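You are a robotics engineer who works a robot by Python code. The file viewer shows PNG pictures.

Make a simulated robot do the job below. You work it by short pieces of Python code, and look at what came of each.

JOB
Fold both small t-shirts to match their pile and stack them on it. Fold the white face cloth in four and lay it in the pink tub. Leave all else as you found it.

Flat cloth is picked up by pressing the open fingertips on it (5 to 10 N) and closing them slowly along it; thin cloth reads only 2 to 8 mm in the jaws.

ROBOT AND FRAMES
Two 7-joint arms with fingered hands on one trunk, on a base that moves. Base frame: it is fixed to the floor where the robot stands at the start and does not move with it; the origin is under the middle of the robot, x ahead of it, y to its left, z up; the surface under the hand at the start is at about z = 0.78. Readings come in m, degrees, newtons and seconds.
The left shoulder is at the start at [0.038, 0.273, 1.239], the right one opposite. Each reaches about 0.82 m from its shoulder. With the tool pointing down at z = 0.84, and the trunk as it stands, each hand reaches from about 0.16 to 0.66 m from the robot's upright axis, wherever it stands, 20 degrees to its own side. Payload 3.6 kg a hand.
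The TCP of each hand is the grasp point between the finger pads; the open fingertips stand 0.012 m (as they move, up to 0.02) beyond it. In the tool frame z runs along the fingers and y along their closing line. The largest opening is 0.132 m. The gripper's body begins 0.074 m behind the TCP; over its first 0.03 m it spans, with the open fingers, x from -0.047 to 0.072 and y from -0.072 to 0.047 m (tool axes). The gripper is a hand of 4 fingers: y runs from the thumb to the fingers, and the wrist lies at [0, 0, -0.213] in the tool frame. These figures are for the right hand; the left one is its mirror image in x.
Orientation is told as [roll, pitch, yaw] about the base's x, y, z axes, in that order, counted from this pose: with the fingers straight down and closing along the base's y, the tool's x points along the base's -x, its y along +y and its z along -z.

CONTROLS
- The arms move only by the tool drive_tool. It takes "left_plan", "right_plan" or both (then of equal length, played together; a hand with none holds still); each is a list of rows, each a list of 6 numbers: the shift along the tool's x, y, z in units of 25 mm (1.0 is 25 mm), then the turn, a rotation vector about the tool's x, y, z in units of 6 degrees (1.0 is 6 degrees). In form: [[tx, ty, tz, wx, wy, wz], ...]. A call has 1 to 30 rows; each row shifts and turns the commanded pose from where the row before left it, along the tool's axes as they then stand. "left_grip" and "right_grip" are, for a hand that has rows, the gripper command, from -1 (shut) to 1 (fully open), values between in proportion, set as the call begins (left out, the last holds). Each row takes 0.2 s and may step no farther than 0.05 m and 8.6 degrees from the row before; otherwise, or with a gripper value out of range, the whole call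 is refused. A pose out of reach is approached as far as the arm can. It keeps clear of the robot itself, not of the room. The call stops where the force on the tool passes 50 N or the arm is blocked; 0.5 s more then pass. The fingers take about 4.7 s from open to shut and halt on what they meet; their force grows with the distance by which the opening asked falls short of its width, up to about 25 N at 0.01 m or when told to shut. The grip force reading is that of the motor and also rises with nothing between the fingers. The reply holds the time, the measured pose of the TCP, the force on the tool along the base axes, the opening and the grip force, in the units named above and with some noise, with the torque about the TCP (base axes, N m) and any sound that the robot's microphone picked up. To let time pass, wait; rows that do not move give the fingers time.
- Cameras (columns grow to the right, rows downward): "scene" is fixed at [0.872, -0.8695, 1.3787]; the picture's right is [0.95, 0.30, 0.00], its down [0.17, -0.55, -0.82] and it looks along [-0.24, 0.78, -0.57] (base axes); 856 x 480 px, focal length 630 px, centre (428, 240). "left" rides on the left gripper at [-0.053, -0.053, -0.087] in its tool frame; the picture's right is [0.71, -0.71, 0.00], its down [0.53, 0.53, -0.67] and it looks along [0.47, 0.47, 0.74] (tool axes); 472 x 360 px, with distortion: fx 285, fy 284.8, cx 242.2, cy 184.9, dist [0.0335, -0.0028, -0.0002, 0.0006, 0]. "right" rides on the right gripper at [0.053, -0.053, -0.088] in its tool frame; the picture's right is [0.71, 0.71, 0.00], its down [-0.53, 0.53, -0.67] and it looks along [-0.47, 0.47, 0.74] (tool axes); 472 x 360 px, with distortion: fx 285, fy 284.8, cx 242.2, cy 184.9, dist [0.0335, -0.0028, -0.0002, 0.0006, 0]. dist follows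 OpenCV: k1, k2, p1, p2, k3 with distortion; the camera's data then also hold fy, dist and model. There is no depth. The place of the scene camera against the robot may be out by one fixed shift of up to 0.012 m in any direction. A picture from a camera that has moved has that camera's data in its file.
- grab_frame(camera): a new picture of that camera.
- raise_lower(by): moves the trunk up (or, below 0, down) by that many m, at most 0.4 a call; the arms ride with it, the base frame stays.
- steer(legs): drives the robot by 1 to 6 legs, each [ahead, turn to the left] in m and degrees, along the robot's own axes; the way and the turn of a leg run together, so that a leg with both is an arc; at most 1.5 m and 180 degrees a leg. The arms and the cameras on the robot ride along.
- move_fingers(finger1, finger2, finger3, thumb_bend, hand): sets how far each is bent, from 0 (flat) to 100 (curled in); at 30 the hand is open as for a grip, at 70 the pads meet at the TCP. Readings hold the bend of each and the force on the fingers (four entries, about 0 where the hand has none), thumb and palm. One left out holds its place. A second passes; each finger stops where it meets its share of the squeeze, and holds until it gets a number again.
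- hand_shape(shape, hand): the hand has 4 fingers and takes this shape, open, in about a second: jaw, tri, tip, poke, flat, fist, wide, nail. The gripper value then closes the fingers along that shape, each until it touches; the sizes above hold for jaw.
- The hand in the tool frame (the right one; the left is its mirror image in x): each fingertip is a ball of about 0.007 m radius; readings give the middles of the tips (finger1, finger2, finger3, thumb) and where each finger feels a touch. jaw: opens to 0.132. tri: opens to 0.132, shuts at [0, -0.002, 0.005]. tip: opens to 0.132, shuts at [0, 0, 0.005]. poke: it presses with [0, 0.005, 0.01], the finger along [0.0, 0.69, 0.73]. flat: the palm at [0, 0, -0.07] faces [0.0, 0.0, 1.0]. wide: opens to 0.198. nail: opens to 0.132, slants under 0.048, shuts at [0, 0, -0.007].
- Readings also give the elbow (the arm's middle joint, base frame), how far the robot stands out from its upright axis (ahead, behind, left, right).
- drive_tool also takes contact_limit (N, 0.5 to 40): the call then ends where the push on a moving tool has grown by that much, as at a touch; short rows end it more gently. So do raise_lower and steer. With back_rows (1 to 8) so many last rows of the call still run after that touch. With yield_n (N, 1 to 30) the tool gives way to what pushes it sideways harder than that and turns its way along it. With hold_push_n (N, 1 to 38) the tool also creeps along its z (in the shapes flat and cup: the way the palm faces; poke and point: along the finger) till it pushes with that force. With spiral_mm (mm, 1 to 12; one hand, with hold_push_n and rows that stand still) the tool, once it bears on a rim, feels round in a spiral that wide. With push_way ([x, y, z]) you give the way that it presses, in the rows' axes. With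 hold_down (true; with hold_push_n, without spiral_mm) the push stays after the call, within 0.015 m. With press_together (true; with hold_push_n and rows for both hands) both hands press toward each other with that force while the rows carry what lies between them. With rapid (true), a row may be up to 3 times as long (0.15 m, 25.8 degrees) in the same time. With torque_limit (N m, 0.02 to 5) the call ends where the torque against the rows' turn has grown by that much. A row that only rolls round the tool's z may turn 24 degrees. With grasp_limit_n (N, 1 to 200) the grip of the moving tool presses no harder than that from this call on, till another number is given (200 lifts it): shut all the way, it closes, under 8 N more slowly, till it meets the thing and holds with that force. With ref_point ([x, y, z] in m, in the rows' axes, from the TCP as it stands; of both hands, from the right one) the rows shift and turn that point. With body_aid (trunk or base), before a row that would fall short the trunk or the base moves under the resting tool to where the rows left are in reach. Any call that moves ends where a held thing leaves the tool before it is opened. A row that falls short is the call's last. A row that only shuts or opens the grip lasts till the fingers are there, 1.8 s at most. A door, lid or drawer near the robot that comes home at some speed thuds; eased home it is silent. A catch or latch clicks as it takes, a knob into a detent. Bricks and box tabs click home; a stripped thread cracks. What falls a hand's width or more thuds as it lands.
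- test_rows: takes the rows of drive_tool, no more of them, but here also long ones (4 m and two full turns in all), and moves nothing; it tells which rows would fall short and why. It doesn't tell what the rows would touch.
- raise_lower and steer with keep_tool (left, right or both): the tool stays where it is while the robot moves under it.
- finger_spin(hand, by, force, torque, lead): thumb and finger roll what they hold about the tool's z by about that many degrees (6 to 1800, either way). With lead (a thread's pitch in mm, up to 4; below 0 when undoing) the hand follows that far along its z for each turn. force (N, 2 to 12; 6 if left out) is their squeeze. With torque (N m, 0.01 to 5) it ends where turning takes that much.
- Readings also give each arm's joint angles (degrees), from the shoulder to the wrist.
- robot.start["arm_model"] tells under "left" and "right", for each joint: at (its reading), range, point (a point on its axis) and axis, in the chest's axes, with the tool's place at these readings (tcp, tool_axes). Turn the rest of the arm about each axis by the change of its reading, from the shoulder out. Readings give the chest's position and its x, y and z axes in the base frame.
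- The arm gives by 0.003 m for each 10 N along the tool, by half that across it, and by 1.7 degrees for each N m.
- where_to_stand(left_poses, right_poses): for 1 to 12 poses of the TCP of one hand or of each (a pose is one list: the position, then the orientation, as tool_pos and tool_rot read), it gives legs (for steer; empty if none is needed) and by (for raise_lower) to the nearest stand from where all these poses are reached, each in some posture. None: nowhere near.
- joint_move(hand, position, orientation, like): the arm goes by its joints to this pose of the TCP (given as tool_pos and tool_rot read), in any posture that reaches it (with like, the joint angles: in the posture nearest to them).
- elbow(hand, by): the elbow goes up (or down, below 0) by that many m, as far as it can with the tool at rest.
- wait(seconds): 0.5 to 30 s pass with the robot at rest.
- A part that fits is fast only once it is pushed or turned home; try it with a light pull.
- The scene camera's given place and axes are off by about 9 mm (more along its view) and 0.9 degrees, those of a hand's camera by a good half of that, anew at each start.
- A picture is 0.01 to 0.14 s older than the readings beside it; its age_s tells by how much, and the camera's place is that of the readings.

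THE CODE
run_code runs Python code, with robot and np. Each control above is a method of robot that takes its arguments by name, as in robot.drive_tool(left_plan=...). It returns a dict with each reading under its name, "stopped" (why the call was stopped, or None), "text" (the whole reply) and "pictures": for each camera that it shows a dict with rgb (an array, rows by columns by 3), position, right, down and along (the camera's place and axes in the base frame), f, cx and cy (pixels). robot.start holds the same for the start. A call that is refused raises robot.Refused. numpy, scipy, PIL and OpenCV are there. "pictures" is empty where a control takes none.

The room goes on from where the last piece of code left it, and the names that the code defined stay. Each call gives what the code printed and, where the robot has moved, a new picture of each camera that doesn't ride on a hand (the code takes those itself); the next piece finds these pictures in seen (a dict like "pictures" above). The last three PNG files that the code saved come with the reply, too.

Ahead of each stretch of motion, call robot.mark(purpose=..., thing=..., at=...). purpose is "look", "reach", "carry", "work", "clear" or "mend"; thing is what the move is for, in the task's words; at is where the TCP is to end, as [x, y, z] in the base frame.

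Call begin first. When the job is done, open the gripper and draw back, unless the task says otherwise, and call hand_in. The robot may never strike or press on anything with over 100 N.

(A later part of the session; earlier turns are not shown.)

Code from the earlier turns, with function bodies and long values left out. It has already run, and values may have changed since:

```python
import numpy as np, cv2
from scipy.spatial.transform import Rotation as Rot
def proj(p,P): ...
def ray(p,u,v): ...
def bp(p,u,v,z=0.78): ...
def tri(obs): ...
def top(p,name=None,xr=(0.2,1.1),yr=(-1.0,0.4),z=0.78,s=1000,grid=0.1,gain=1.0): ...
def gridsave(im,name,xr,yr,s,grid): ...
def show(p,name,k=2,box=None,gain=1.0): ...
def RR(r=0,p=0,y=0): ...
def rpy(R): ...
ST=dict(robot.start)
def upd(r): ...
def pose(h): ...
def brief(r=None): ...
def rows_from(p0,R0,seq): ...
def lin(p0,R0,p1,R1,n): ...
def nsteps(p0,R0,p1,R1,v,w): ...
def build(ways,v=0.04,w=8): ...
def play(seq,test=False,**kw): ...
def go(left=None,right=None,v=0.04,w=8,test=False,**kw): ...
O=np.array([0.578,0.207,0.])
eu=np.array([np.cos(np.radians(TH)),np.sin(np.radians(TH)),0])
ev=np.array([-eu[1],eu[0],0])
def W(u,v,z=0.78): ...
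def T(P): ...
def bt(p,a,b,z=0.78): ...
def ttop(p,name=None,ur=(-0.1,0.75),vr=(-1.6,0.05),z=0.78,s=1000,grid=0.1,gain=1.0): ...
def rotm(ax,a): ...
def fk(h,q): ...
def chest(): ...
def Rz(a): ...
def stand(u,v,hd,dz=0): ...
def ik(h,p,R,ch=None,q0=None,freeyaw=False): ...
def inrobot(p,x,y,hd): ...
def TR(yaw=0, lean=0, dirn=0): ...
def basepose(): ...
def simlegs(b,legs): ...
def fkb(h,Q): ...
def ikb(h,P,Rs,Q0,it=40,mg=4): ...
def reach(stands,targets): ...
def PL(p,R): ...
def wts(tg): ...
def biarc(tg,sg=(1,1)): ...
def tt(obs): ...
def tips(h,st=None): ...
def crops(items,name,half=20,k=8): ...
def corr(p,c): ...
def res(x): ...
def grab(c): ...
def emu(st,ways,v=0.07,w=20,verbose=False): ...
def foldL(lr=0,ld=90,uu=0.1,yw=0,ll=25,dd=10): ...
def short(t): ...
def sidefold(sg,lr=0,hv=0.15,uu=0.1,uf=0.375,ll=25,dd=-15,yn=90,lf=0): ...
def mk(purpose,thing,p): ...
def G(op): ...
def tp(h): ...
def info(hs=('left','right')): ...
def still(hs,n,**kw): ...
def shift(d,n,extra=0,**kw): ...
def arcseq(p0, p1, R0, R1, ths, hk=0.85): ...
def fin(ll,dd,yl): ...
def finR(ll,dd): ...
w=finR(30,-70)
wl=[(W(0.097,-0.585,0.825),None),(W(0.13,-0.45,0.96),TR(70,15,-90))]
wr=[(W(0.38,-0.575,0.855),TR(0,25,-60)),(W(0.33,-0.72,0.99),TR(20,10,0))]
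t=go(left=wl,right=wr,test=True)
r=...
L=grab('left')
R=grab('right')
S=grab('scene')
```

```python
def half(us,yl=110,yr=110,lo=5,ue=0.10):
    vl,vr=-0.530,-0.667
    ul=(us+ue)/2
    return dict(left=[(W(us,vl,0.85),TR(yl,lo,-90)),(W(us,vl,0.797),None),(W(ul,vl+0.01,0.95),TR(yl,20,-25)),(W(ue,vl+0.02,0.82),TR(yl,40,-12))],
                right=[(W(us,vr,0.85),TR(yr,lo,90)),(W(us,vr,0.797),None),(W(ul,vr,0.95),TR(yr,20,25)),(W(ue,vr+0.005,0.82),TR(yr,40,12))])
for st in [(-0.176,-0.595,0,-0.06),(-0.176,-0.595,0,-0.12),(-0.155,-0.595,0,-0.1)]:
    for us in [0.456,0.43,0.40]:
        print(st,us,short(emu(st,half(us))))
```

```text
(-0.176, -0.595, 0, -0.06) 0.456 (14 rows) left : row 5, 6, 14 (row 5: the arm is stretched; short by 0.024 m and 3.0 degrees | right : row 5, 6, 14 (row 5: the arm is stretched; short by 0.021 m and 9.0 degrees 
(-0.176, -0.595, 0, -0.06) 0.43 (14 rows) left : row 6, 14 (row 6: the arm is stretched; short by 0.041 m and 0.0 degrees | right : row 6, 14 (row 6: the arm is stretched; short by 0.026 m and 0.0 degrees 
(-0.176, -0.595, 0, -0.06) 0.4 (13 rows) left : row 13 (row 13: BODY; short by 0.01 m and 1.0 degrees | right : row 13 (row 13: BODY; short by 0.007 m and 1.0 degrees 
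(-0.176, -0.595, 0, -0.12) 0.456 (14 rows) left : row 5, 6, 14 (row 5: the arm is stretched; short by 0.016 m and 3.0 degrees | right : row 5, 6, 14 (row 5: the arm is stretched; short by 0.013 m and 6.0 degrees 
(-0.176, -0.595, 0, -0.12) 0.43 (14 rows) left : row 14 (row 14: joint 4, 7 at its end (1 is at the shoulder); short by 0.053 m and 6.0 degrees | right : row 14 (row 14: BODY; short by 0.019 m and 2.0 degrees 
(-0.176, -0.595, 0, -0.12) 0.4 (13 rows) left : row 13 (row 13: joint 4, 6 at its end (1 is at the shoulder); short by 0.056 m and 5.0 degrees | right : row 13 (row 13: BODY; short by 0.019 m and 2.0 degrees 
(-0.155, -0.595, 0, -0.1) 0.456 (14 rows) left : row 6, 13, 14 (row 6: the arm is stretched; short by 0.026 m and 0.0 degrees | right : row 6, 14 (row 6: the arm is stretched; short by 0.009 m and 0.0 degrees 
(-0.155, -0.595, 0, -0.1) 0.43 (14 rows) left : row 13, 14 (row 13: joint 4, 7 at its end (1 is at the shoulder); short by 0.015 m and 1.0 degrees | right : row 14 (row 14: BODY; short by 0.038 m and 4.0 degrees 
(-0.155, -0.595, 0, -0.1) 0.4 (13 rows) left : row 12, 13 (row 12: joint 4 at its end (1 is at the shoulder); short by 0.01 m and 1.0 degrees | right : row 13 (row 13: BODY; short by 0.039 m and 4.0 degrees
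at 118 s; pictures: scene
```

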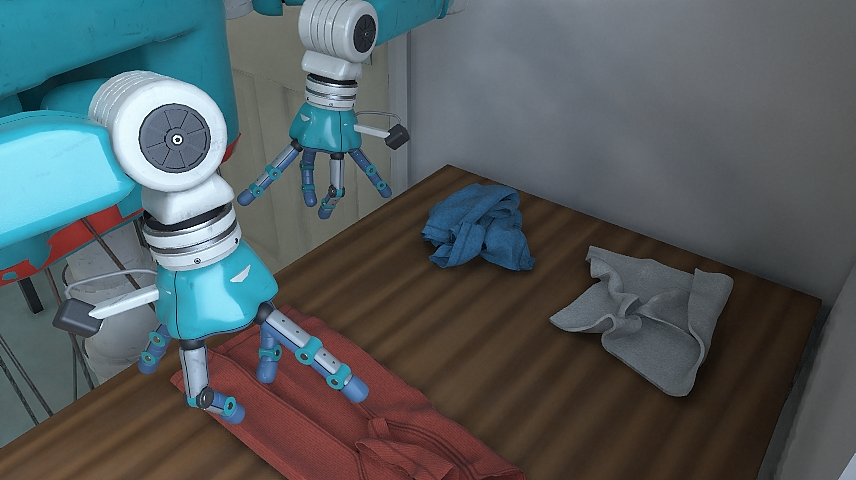

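```python
mk('work','red t-shirt',W(0.17,-0.585,0.797))
r=upd(robot.steer(legs=[[0,-10]]));print(basepose())
wl=[(W(0.22,-0.585,0.84),TR(0)),(W(0.22,-0.585,0.803),None)]
t=go(left=wl+[(W(0.17,-0.585,0.797),None)],test=True)
if 'every row' in t['text']:
    r=go(left=wl,left_grip=G(0.105),v=[0.035,0.02]);info()
    r=still(['left'],5,hold_push_n=4);info(['left'])
    r=shift({'left':-0.05*eu},6,hold_push_n=4);info(['left'])
S=grab('scene');ttop(S,'c.png',ur=(0,0.6),vr=(-0.9,-0.35),z=0.788,s=1800,gain=1.4,grid=0.05)
R=grab('right');ttop(R,'b.png',ur=(0.2,0.6),vr=(-0.8,-0.45),z=0.786,s=2400,gain=1.2,grid=0.05)
```

```text
[-0.18066806 -0.59403237 -0.1       ]
every row is in reach
left fingertips at the last pose, as now bent (base frame): [[0.623, -0.433, 0.807], [0.539, -0.382, 0.793], [0.445, -0.367, 0.805], [0.526, -0.418, 0.793]]
left [ 0.2199 -0.5852  0.8034] F [0.2, 0.4, -0.1] gap 0.105 gf 0.1 ff [0.0, 0.0, 0.1, 0.0, 0.1, 0.1] j [  78   20  -86   90 -102   76   -4]
right [ 0.3012 -0.7986  0.9892] F [-0.7, 0.5, -0.5] gap 0.0304 gf 0.0 ff [0.1, 0.0, 0.1, 0.1, 0.1, 0.0] j [ 82  56 -66 107 -96  91 147]
left [ 0.2194 -0.5847  0.7977] F [0.3, -0.2, 2.1] gap 0.103 gf 0.1 ff [0.1, 0.0, 0.0, 0.0, 0.1, 0.1] j [  78   20  -86   90 -102   76   -4]
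left [ 0.1709 -0.5845  0.7974] F [1.1, -0.2, 3.2] gap 0.105 gf 0.1 ff [0.1, 0.0, 0.0, 0.0, 0.1, 0.0] j [  77   21  -88  100 -106   77    6]
at 125 s; pictures: scene, c.png, b.png
```

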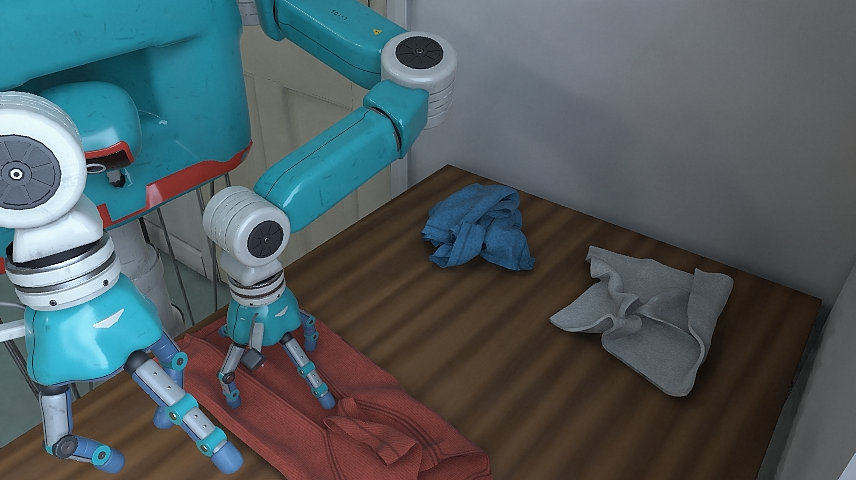

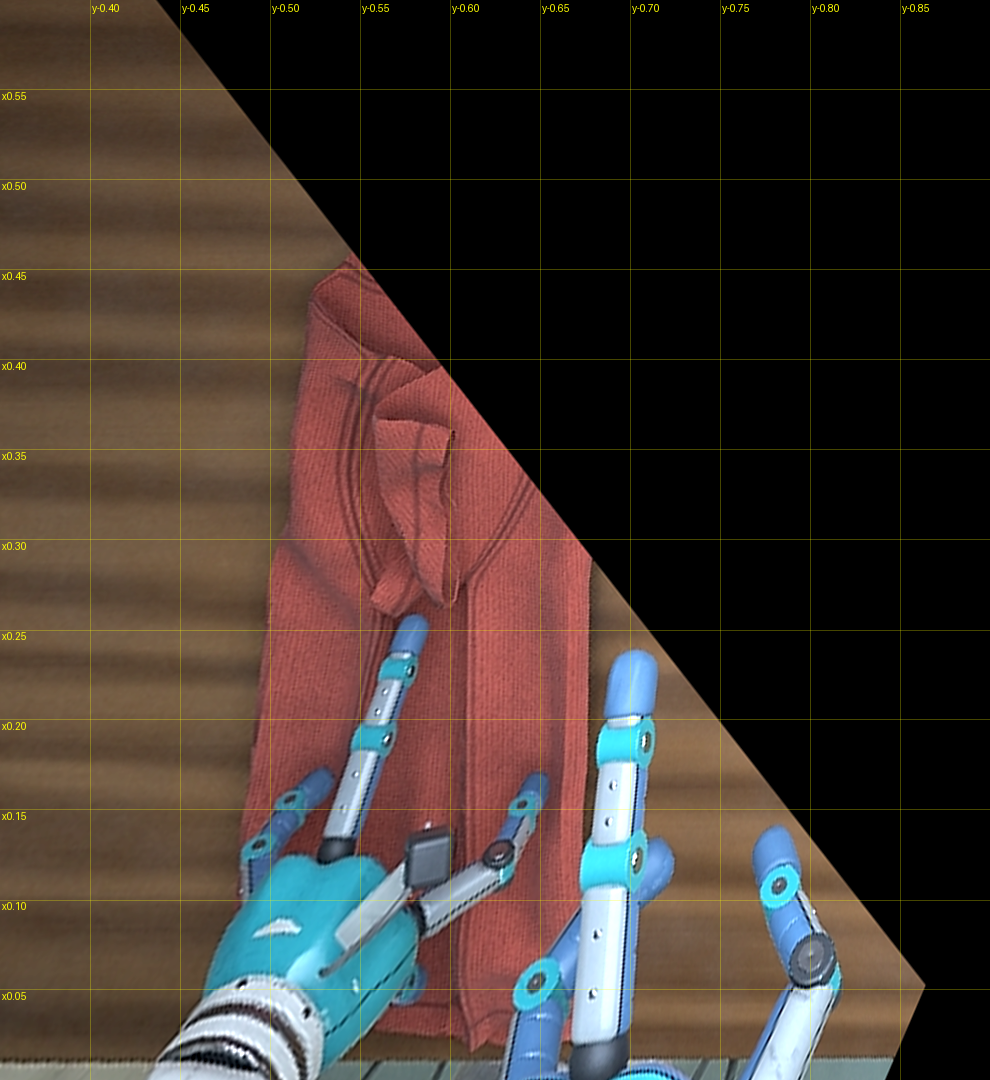

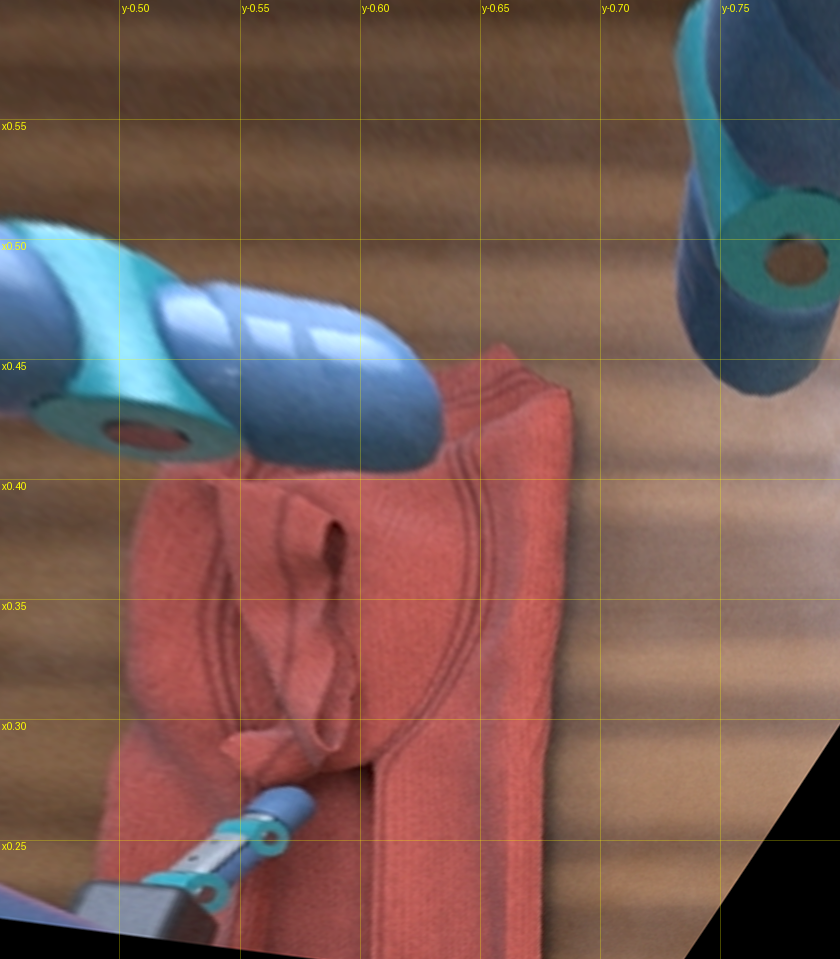

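```python
RL=TR(115,5,-65);RRr=TR(97,5,97)
wl=[(W(0.171,-0.585,0.85),None),(W(0.412,-0.538,0.865),RL)]
wr=[(W(0.32,-0.78,0.97),TR(35,8,10)),(W(0.41,-0.674,0.865),RRr)]
t=go(left=wl+[(W(0.414,-0.539,0.796),None)],right=wr+[(W(0.412,-0.673,0.793),None)],test=True)
if 'every row' in t['text']:
    mk('reach','red t-shirt',W(0.414,-0.539,0.797))
    r=go(left=wl[:1],right=wr[:1],v=0.025,right_grip=G(0.028))
    r=go(left=wl[1:],right=wr[1:],left_grip=G(0.028),v=0.03);info()
L=grab('left');R=grab('right');show(L,'a.png')
ttop(R,'b.png',ur=(0.25,0.5),vr=(-0.75,-0.45),z=0.786,s=3600,gain=1.2,grid=0.05)
ttop(L,'c.png',ur=(0.25,0.5),vr=(-0.75,-0.45),z=0.786,s=3600,gain=1.2,grid=0.05)
```

```text
every row is in reach
left fingertips at the last pose, as now bent (base frame): [[0.769, -0.346, 0.794], [0.718, -0.448, 0.789], [0.784, -0.535, 0.811], [0.835, -0.438, 0.789]]
right fingertips at the last pose, as now bent (base frame): [[0.707, -0.662, 0.794], [0.708, -0.562, 0.788], [0.752, -0.476, 0.811], [0.751, -0.573, 0.788]]
left [ 0.3991 -0.5448  0.8581] F [-36.8, 17.3, -4.4] gap 0.0288 gf 0.1 ff [0.1, 0.0, 0.1, 0.0, 0.0, 0.0] j [ 82  17 -74  51 -96  77  69]
right [ 0.4235 -0.6814  0.872 ] F [37.6, -16.9, 4.7] gap 0.0278 gf 0.1 ff [0.0, 0.0, 0.1, 0.0, 0.0, 0.0] j [ 83  17 -71  39 -92  81  37]
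at 130 s; pictures: scene, a.png, b.png, c.png
```

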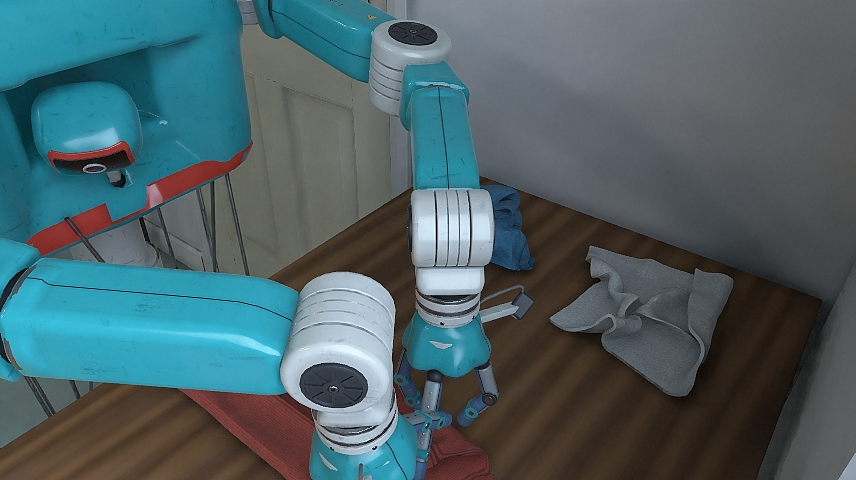

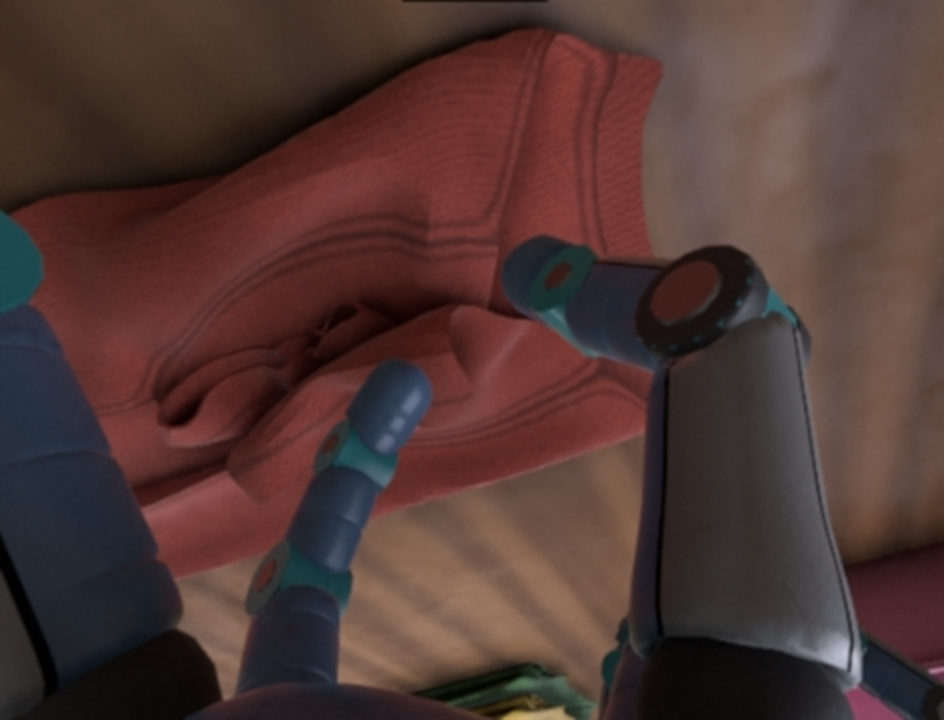

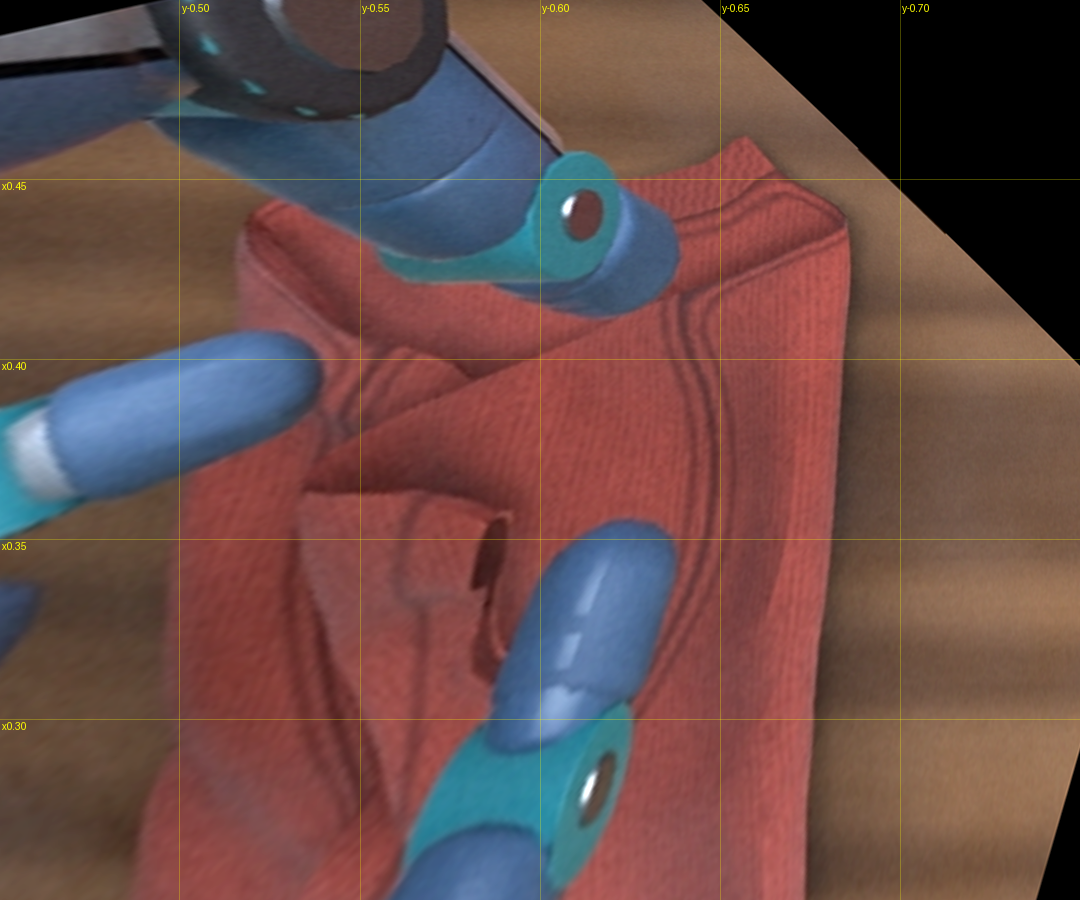

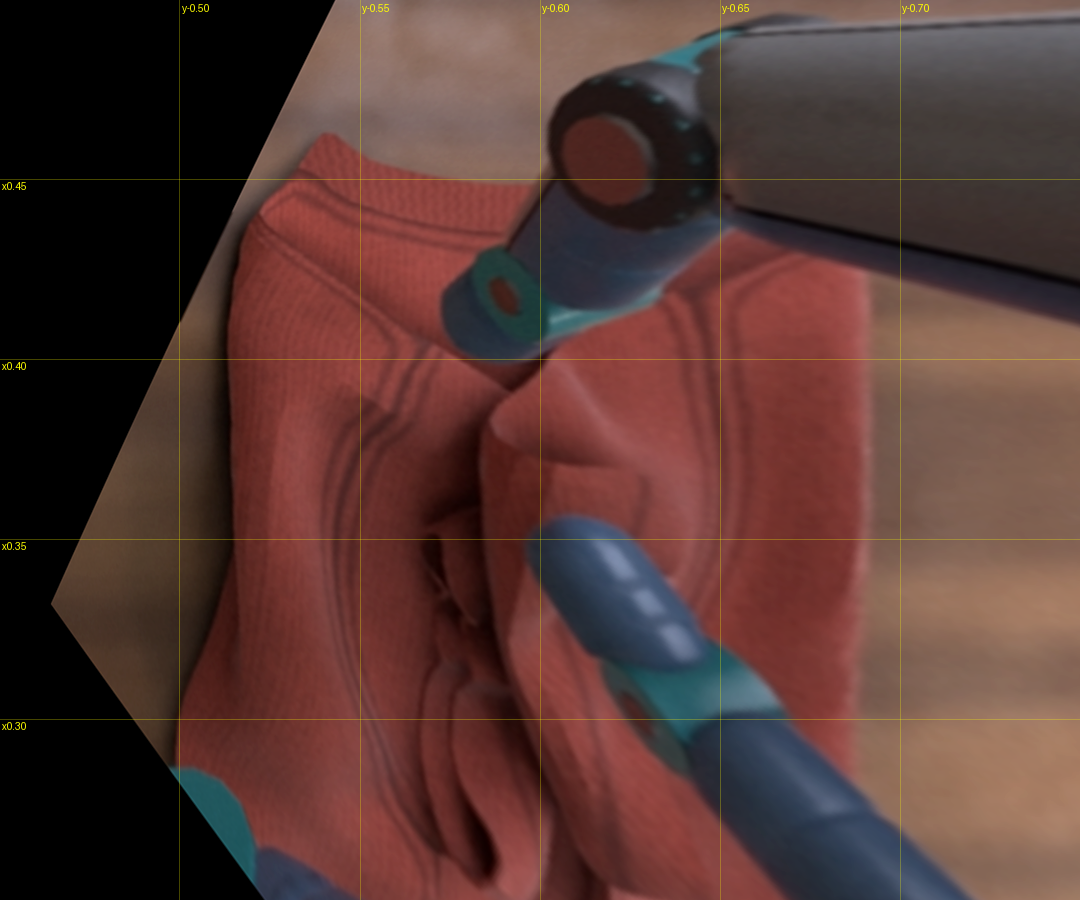

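```python
def setpose(h,p,R):
    ST[h+'_tool_pos']=list(p);ST[h+'_tool_rot']=list(rpy(R))
setpose('left',*wl[1]);setpose('right',*wr[1])
RL=TR(83,5,-97);RRr=TR(65,5,65)
mk('mend','red t-shirt',W(0.412,-0.534,0.85))
r=go(left=[(W(0.412,-0.534,0.85),RL)],right=[(W(0.414,-0.668,0.85),RRr)],w=8);info()
print(ST['left_tool_rot'],rpy(RL),ST['right_tool_rot'],rpy(RRr))
L=grab('left');R=grab('right');show(L,'a.png');show(R,'b.png')
```

```text
left [ 0.4115 -0.5348  0.8498] F [0.1, 0.3, 0.0] gap 0.0288 gf 0.0 ff [0.0, 0.0, 0.1, 0.1, 0.0, 0.1] j [ 82  12 -73  35 -92  80  30]
right [ 0.4141 -0.6672  0.8506] F [0.2, 0.4, 0.0] gap 0.0278 gf 0.0 ff [0.0, 0.0, 0.0, 0.0, 0.0, 0.1] j [ 81  17 -73  45 -95  78  68]
[0.3, 5.2, 62.4] [ 0.   5.  62.6] [-0.2, -5.1, 44.8] [-3.18055468e-15 -5.00000000e+00  4.46000000e+01]
at 132 s; pictures: scene, a.png, b.png
```

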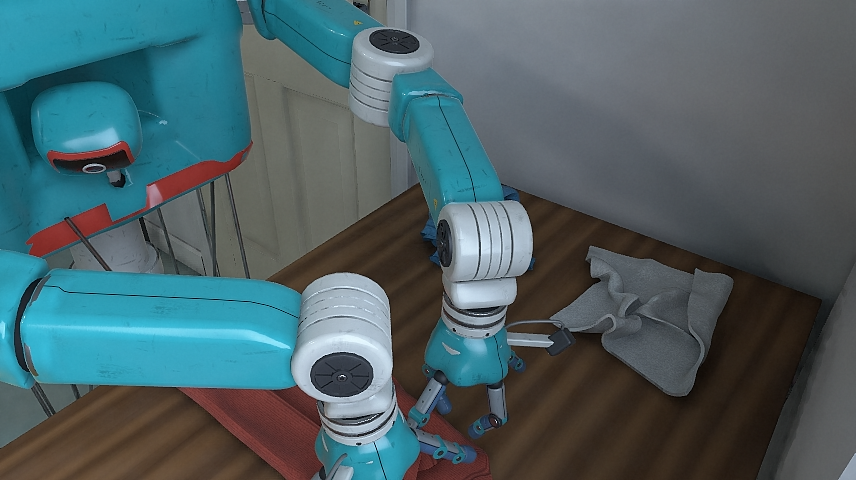

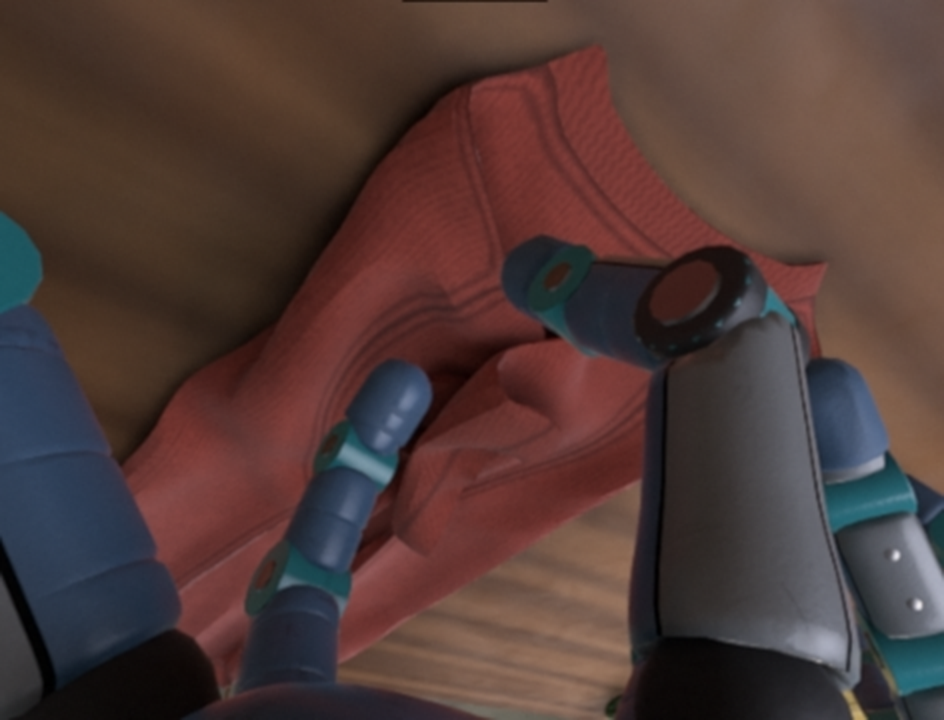

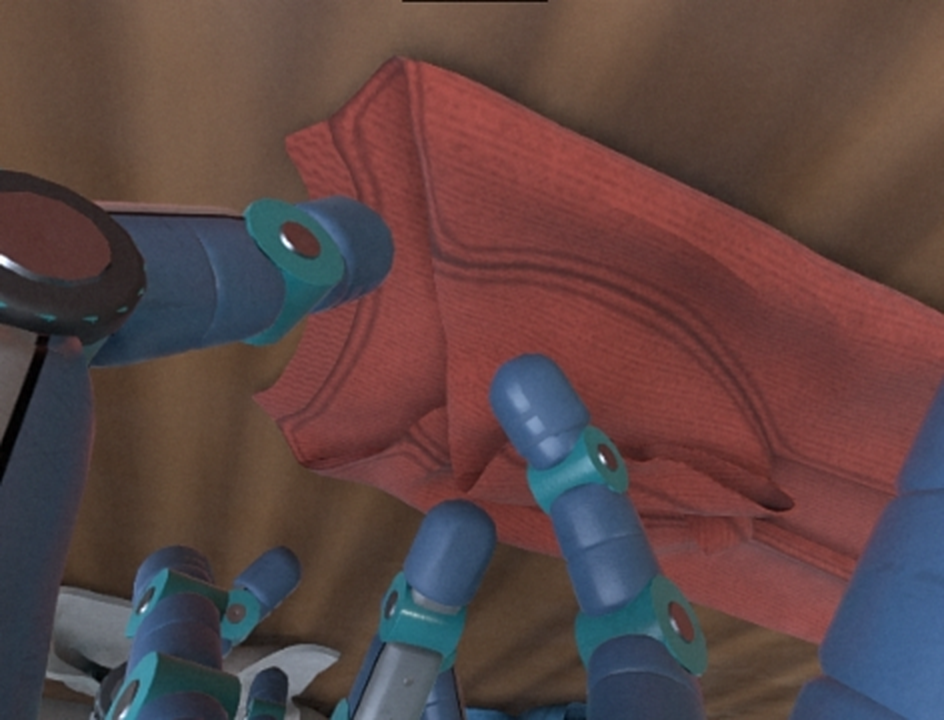

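```python
def handpts(h,p,R,ft=None):
    ft=np.array(ST[h+'_fingertips'] if ft is None else ft,float);P=[];r=[]
    for t,d in zip(ft,[(1,0),(0,1),(-1,0),(0,-1)]):
        d=np.array([d[0]*(1 if h=='right' else -1),d[1],0.]);rt=t@d
        b=d*0.038+[0,0,-0.075];k=d*(0.039+0.33*rt)+[0,0,-0.028]
        for s in np.linspace(0,1,5): P.append(b+(k-b)*s);r.append(0.011)
        for s in np.linspace(0.25,1,4): P.append(k+(t-k)*s);r.append(0.011-0.0035*s)
    for z in [-0.11,-0.13]: P.append([0,0,z]);r.append(0.052)
    P.append([0,0,-0.16]);r.append(0.045);P.append([0,0,-0.213]);r.append(0.068)
    sx=1 if h=='right' else -1
    P.append([0.062*sx,-0.062,-0.1]);r.append(0.02);P.append([0.045*sx,-0.045,-0.11]);r.append(0.015)
    return np.array(P)@R.T+p,np.array(r)
def ftips(h,op,closed=False):
    s=1 if h=='right' else -1;x,z=(0.075,0.004) if closed else (0.094,-0.007)
    return [[s*x,0,z],[0,op/2+0.007,0.005],[-s*x,0,z],[0,-op/2-0.007,0.005]]
def clear(seq,ft={}):
    n=len(next(iter(seq.values())));out=[]
    sq={h:([pose(h)]+list(seq[h]) if h in seq else [pose(h)]*(n+1)) for h in ['left','right']}
    for i in range(n):
        for f in [0.34,0.67,1]:
            A={}
            for h in sq:
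                p,R=lin(*sq[h][i],*sq[h][i+1],1)[0] if f==1 else (sq[h][i][0]*(1-f)+sq[h][i+1][0]*f,sq[h][i][1]@Rot.from_rotvec(f*Rot.from_matrix(sq[h][i][1].T@sq[h][i+1][1]).as_rotvec()).as_matrix())
                A[h]=handpts(h,p,R,ft.get(h))
            (a,ra),(b,rb)=A['left'],A['right']
            d=(np.linalg.norm(a[:,None]-b[None],axis=2)-ra[:,None]-rb[None]).min()
            al=np.r_[a,b];rr=np.r_[ra,rb];v=(al-O)@ev;u=(al-O)@eu
            out.append((d,(a[:,2]-ra).min(),(b[:,2]-rb).min(),(-v-rr).min(),(0.69-u-rr).min()))
    return np.min(out,0)
_play=play
def play(seq,test=False,force=False,ft={},**kw):
    c=clear(seq,ft)
    if test: print('clear hands %.3f lowL %.3f lowR %.3f wall %.3f back %.3f'%tuple(c))
    elif not force: assert c[0]>0.003 and min(c[1:3])>0.772 and min(c[3:])>0.0,('clearance',c.round(3))
    return _play(seq,test,**kw)
def tgo(left=None,right=None,**kw):
    ways={h:x for h,x in [('left',left),('right',right)] if x is not None}
    seq=build(ways,kw.get('v',0.04),kw.get('w',8))
    import io,contextlib
    buf=io.StringIO()
    with contextlib.redirect_stdout(buf): t=play(seq,test=True,ft=kw.get('ft',{}))
    print(buf.getvalue().split('\n')[0])
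    if 'every row' not in t['text']: raise Exception(t['text'])
    return go(left=left,right=right,**kw)
wl=[(W(0.424,-0.536,0.803),None)];wr=[(W(0.422,-0.663,0.801),None)]
r=tgo(left=wl,right=wr,v=0.016);info()
r=still(['left','right'],6,hold_push_n=7);info()
L=grab('left');R=grab('right');show(L,'a.png');show(R,'b.png')
```

```text
clear hands 0.011 lowL 0.790 lowR 0.788 wall 0.432 back 0.175
Traceback (most recent call last):
  File "code53", line 47, in <module>
    r=tgo(left=wl,right=wr,v=0.016);info()
  File "code53", line 44, in tgo
    if 'every row' not in t['text']: raise Exception(t['text'])
                                     ^^^^^^^^^^^^^^^^^^^^^^^^^^
Exception: left hand would fall short: row 3, 4 (row 3: the arm is stretched; short by 0.003 m and 0.0 degrees; the last pose is in reach with the trunk moved by -0.05 m; with body_aid the robot looks for a place from which the rows are in reach)
left fingertips at the last pose, as now bent (base frame): [[0.834, -0.358, 0.805], [0.771, -0.434, 0.799], [0.746, -0.526, 0.82], [0.807, -0.453, 0.798]]
right fingertips at the last pose, as now bent (base frame): [[0.674, -0.63, 0.802], [0.728, -0.547, 0.796], [0.807, -0.498, 0.816], [0.757, -0.577, 0.797]]
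at 132 s; pictures: scene
```

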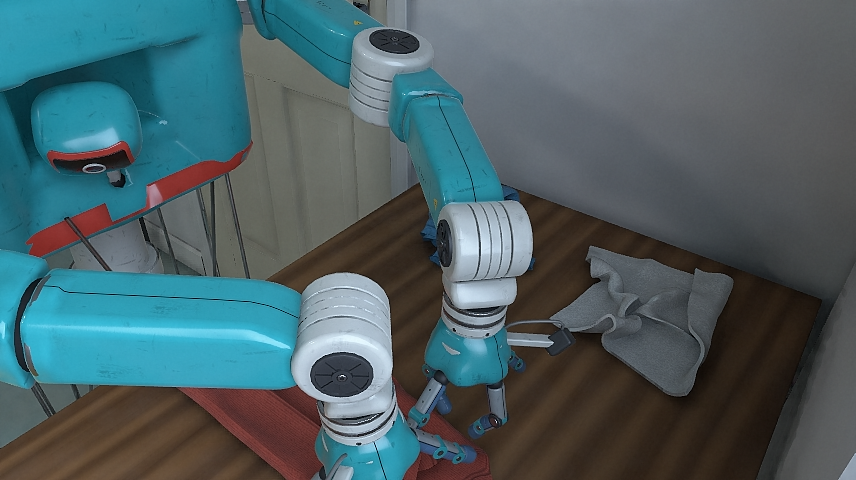

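```python
mk('reach','red t-shirt',W(0.424,-0.536,0.797))
r=upd(robot.raise_lower(by=-0.036));info()
r=tgo(left=[(W(0.423,-0.536,0.803),RL)],right=[(W(0.422,-0.663,0.801),RRr)],v=0.01);info()
r=still(['left','right'],6,hold_push_n=7);info()
L=grab('left');R=grab('right');show(L,'a.png');show(R,'b.png')
```

```text
left [ 0.4114 -0.535   0.8147] F [0.0, 0.4, 0.4] gap 0.0288 gf 0.1 ff [0.0, 0.0, 0.0, 0.0, 0.0, 0.1] j [ 85  14 -78  38 -87  78  32]
right [ 0.4143 -0.6678  0.8156] F [0.1, 0.4, 0.0] gap 0.0278 gf 0.1 ff [0.0, 0.0, 0.0, 0.0, 0.1, 0.1] j [ 83  19 -78  48 -91  75  69]
clear hands 0.012 lowL 0.790 lowR 0.788 wall 0.432 back 0.177
left [ 0.4233 -0.5361  0.8023] F [-0.2, 0.2, 0.2] gap 0.0288 gf 0.0 ff [0.1, 0.0, 0.1, 0.0, 0.1, 0.0] j [ 85   7 -78  24 -86  77  25]
right [ 0.4222 -0.6631  0.8005] F [0.2, 0.4, -0.1] gap 0.0278 gf 0.2 ff [0.1, 0.1, 0.0, 0.1, 0.1, 0.0] j [ 83  15 -78  40 -90  74  65]
left [ 0.4225 -0.5365  0.7953] F [-0.5, 1.3, 6.5] gap 0.0294 gf 0.1 ff [0.1, 0.0, 0.0, 0.0, 0.1, 0.0] j [ 85   5 -78  20 -86  77  22]
right [ 0.4221 -0.6613  0.7914] F [-0.8, -0.3, 6.3] gap 0.0285 gf 0.0 ff [0.0, 0.0, 0.0, 0.0, 0.0, 0.1] j [ 82  13 -78  37 -90  74  63]
at 135 s; pictures: scene, a.png, b.png
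```

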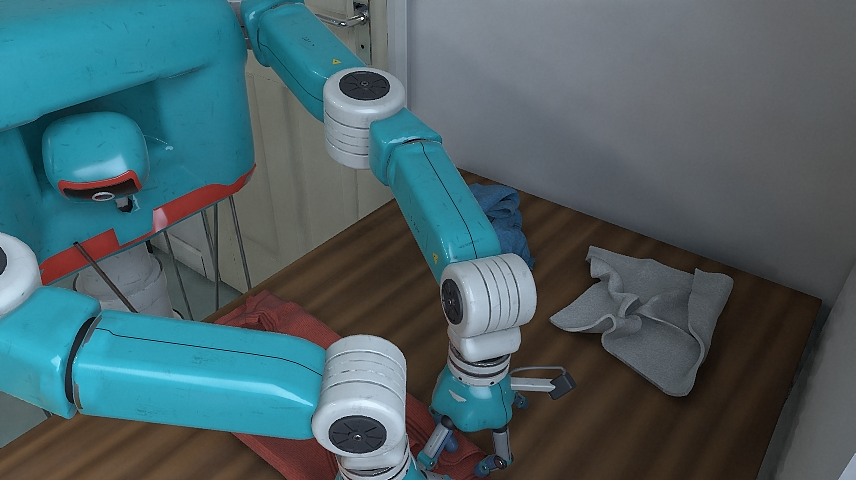

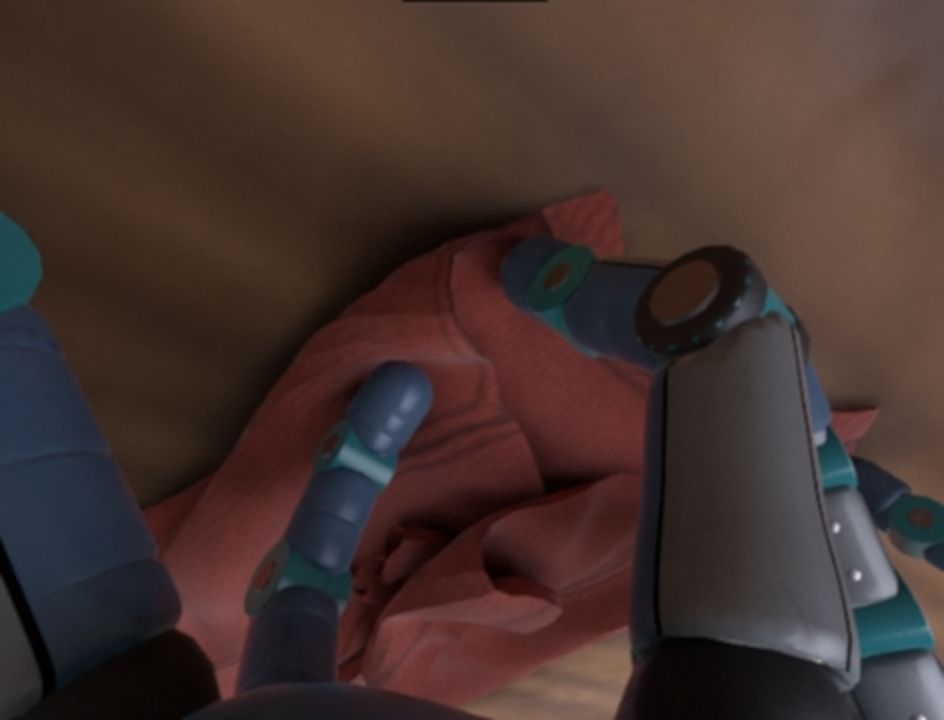

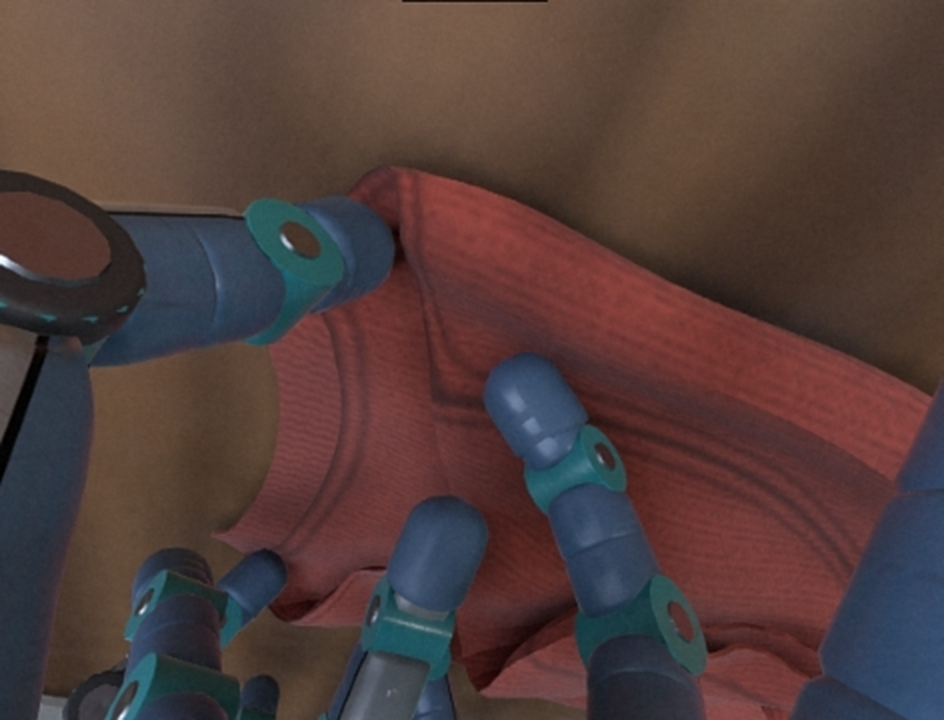

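```python
r=shift({'left':-0.013*eu+0.001*ev,'right':-0.013*eu+0.001*ev},5,extra=3,hold_push_n=7,left_grip=-1,right_grip=-1);info()
mk('work','red t-shirt',W(0.05,-0.53,0.82))
r=tgo(left=[(W(0.40,-0.534,0.84),TR(83,9,-45))],right=[(W(0.399,-0.661,0.838),TR(67,9,35))],v=0.015);info()
L=grab('left');R=grab('right');show(L,'a.png');show(R,'b.png')
```

```text
left [ 0.4106 -0.536   0.7958] F [0.5, 0.6, 5.8] gap 0.0022 gf 24.8 ff [0.0, 0.0, 0.1, 0.1, 0.0, 0.0] j [ 83  12 -79  36 -88  76  32]
right [ 0.4104 -0.6603  0.7916] F [1.1, 0.6, 6.7] gap 0.0 gf 24.7 ff [0.1, 0.0, 0.0, 0.1, 0.1, 0.0] j [ 82  17 -79  45 -92  73  69]
clear hands 0.011 lowL 0.786 lowR 0.782 wall 0.439 back 0.192
left [ 0.4001 -0.5339  0.837 ] F [-0.2, 0.6, -0.4] gap 0.0022 gf 25.5 ff [0.0, 0.1, 0.1, 0.1, 0.0, 0.0] j [ 85  24 -80  61 -92  72  47]
right [ 0.3986 -0.6623  0.835 ] F [0.1, 0.6, -0.4] gap 0.0 gf 9.9 ff [0.0, 0.1, 0.0, 0.0, 0.0, 0.0] j [ 84  26 -79  64 -95  73  78]
at 140 s; pictures: scene, a.png, b.png
```

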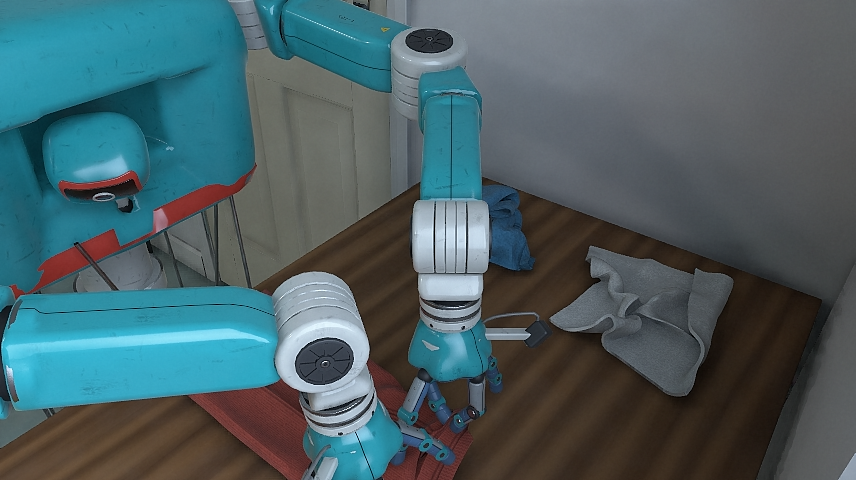

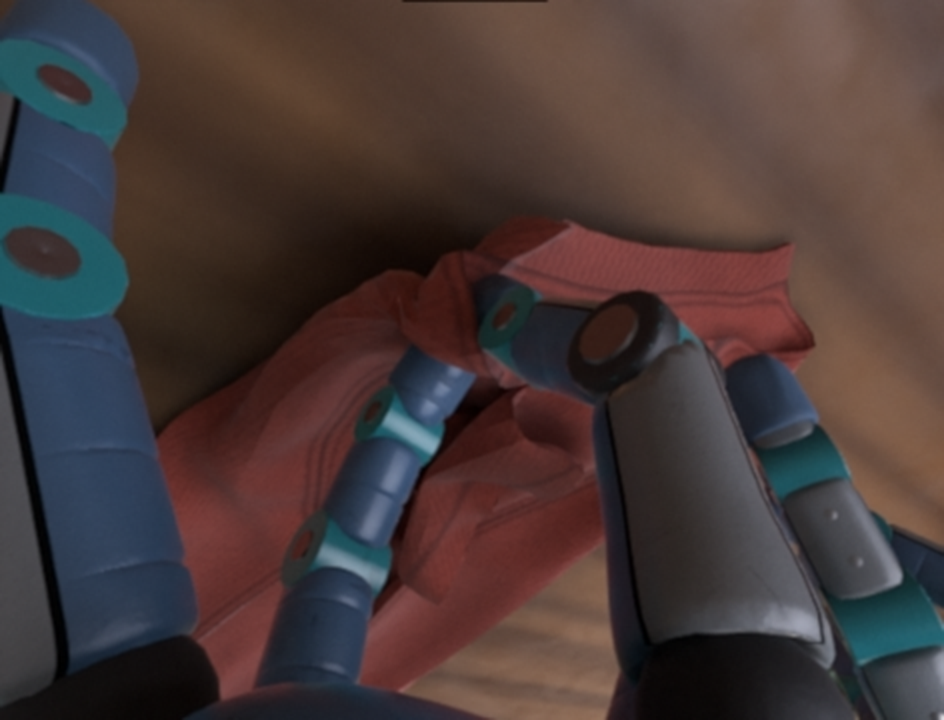

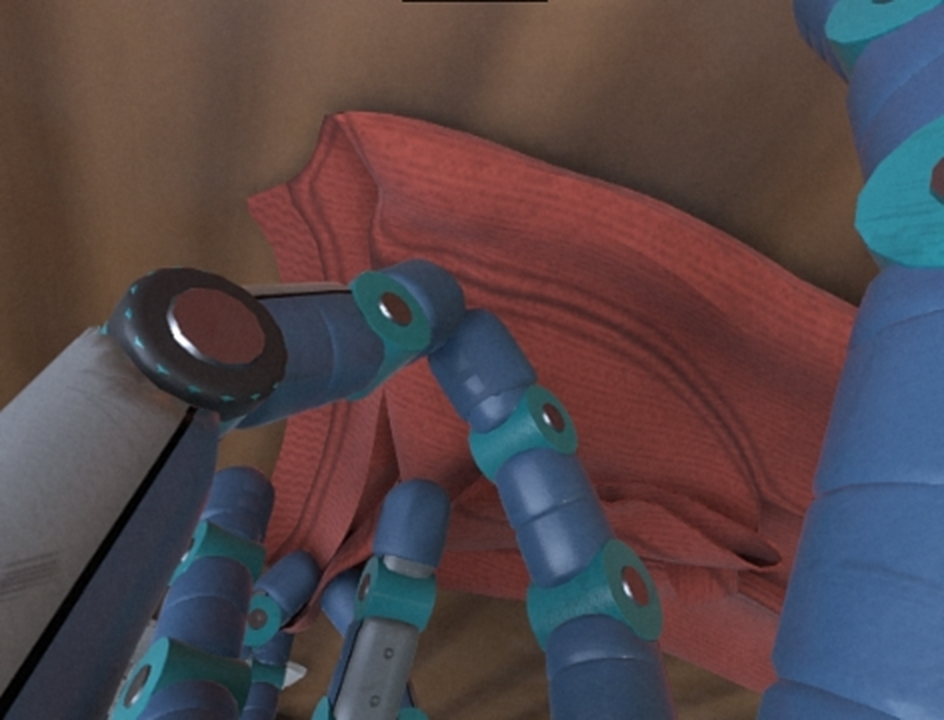

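```python
mk('mend','red t-shirt',W(0.408,-0.672,0.793))
r=tgo(left=[(W(0.411,-0.535,0.802),TR(78,6,-80))],right=[(W(0.408,-0.672,0.83),TR(72,3,72))],v=0.01,right_grip=G(0.034),ft={'right':ftips('right',0.034)});
r=still(['right'],2);info()
R=grab('right');show(R,'b.png');ttop(R,'a.png',ur=(0.25,0.5),vr=(-0.75,-0.45),z=0.786,s=3600,gain=1.2,grid=0.05)
```

```text
clear hands 0.012 lowL 0.783 lowR 0.818 wall 0.443 back 0.187
left [ 0.411  -0.535   0.8016] F [-0.2, 0.4, 0.0] gap 0.0022 gf 25.0 ff [0.1, 0.0, 0.1, 0.0, 0.1, 0.1] j [ 83  16 -79  43 -88  74  30]
right [ 0.4083 -0.6714  0.8299] F [0.4, 0.3, 0.0] gap 0.0346 gf 0.0 ff [0.1, 0.1, 0.0, 0.1, 0.1, 0.0] j [ 85  20 -78  49 -89  78  63]
at 143 s; pictures: scene, b.png, a.png
```

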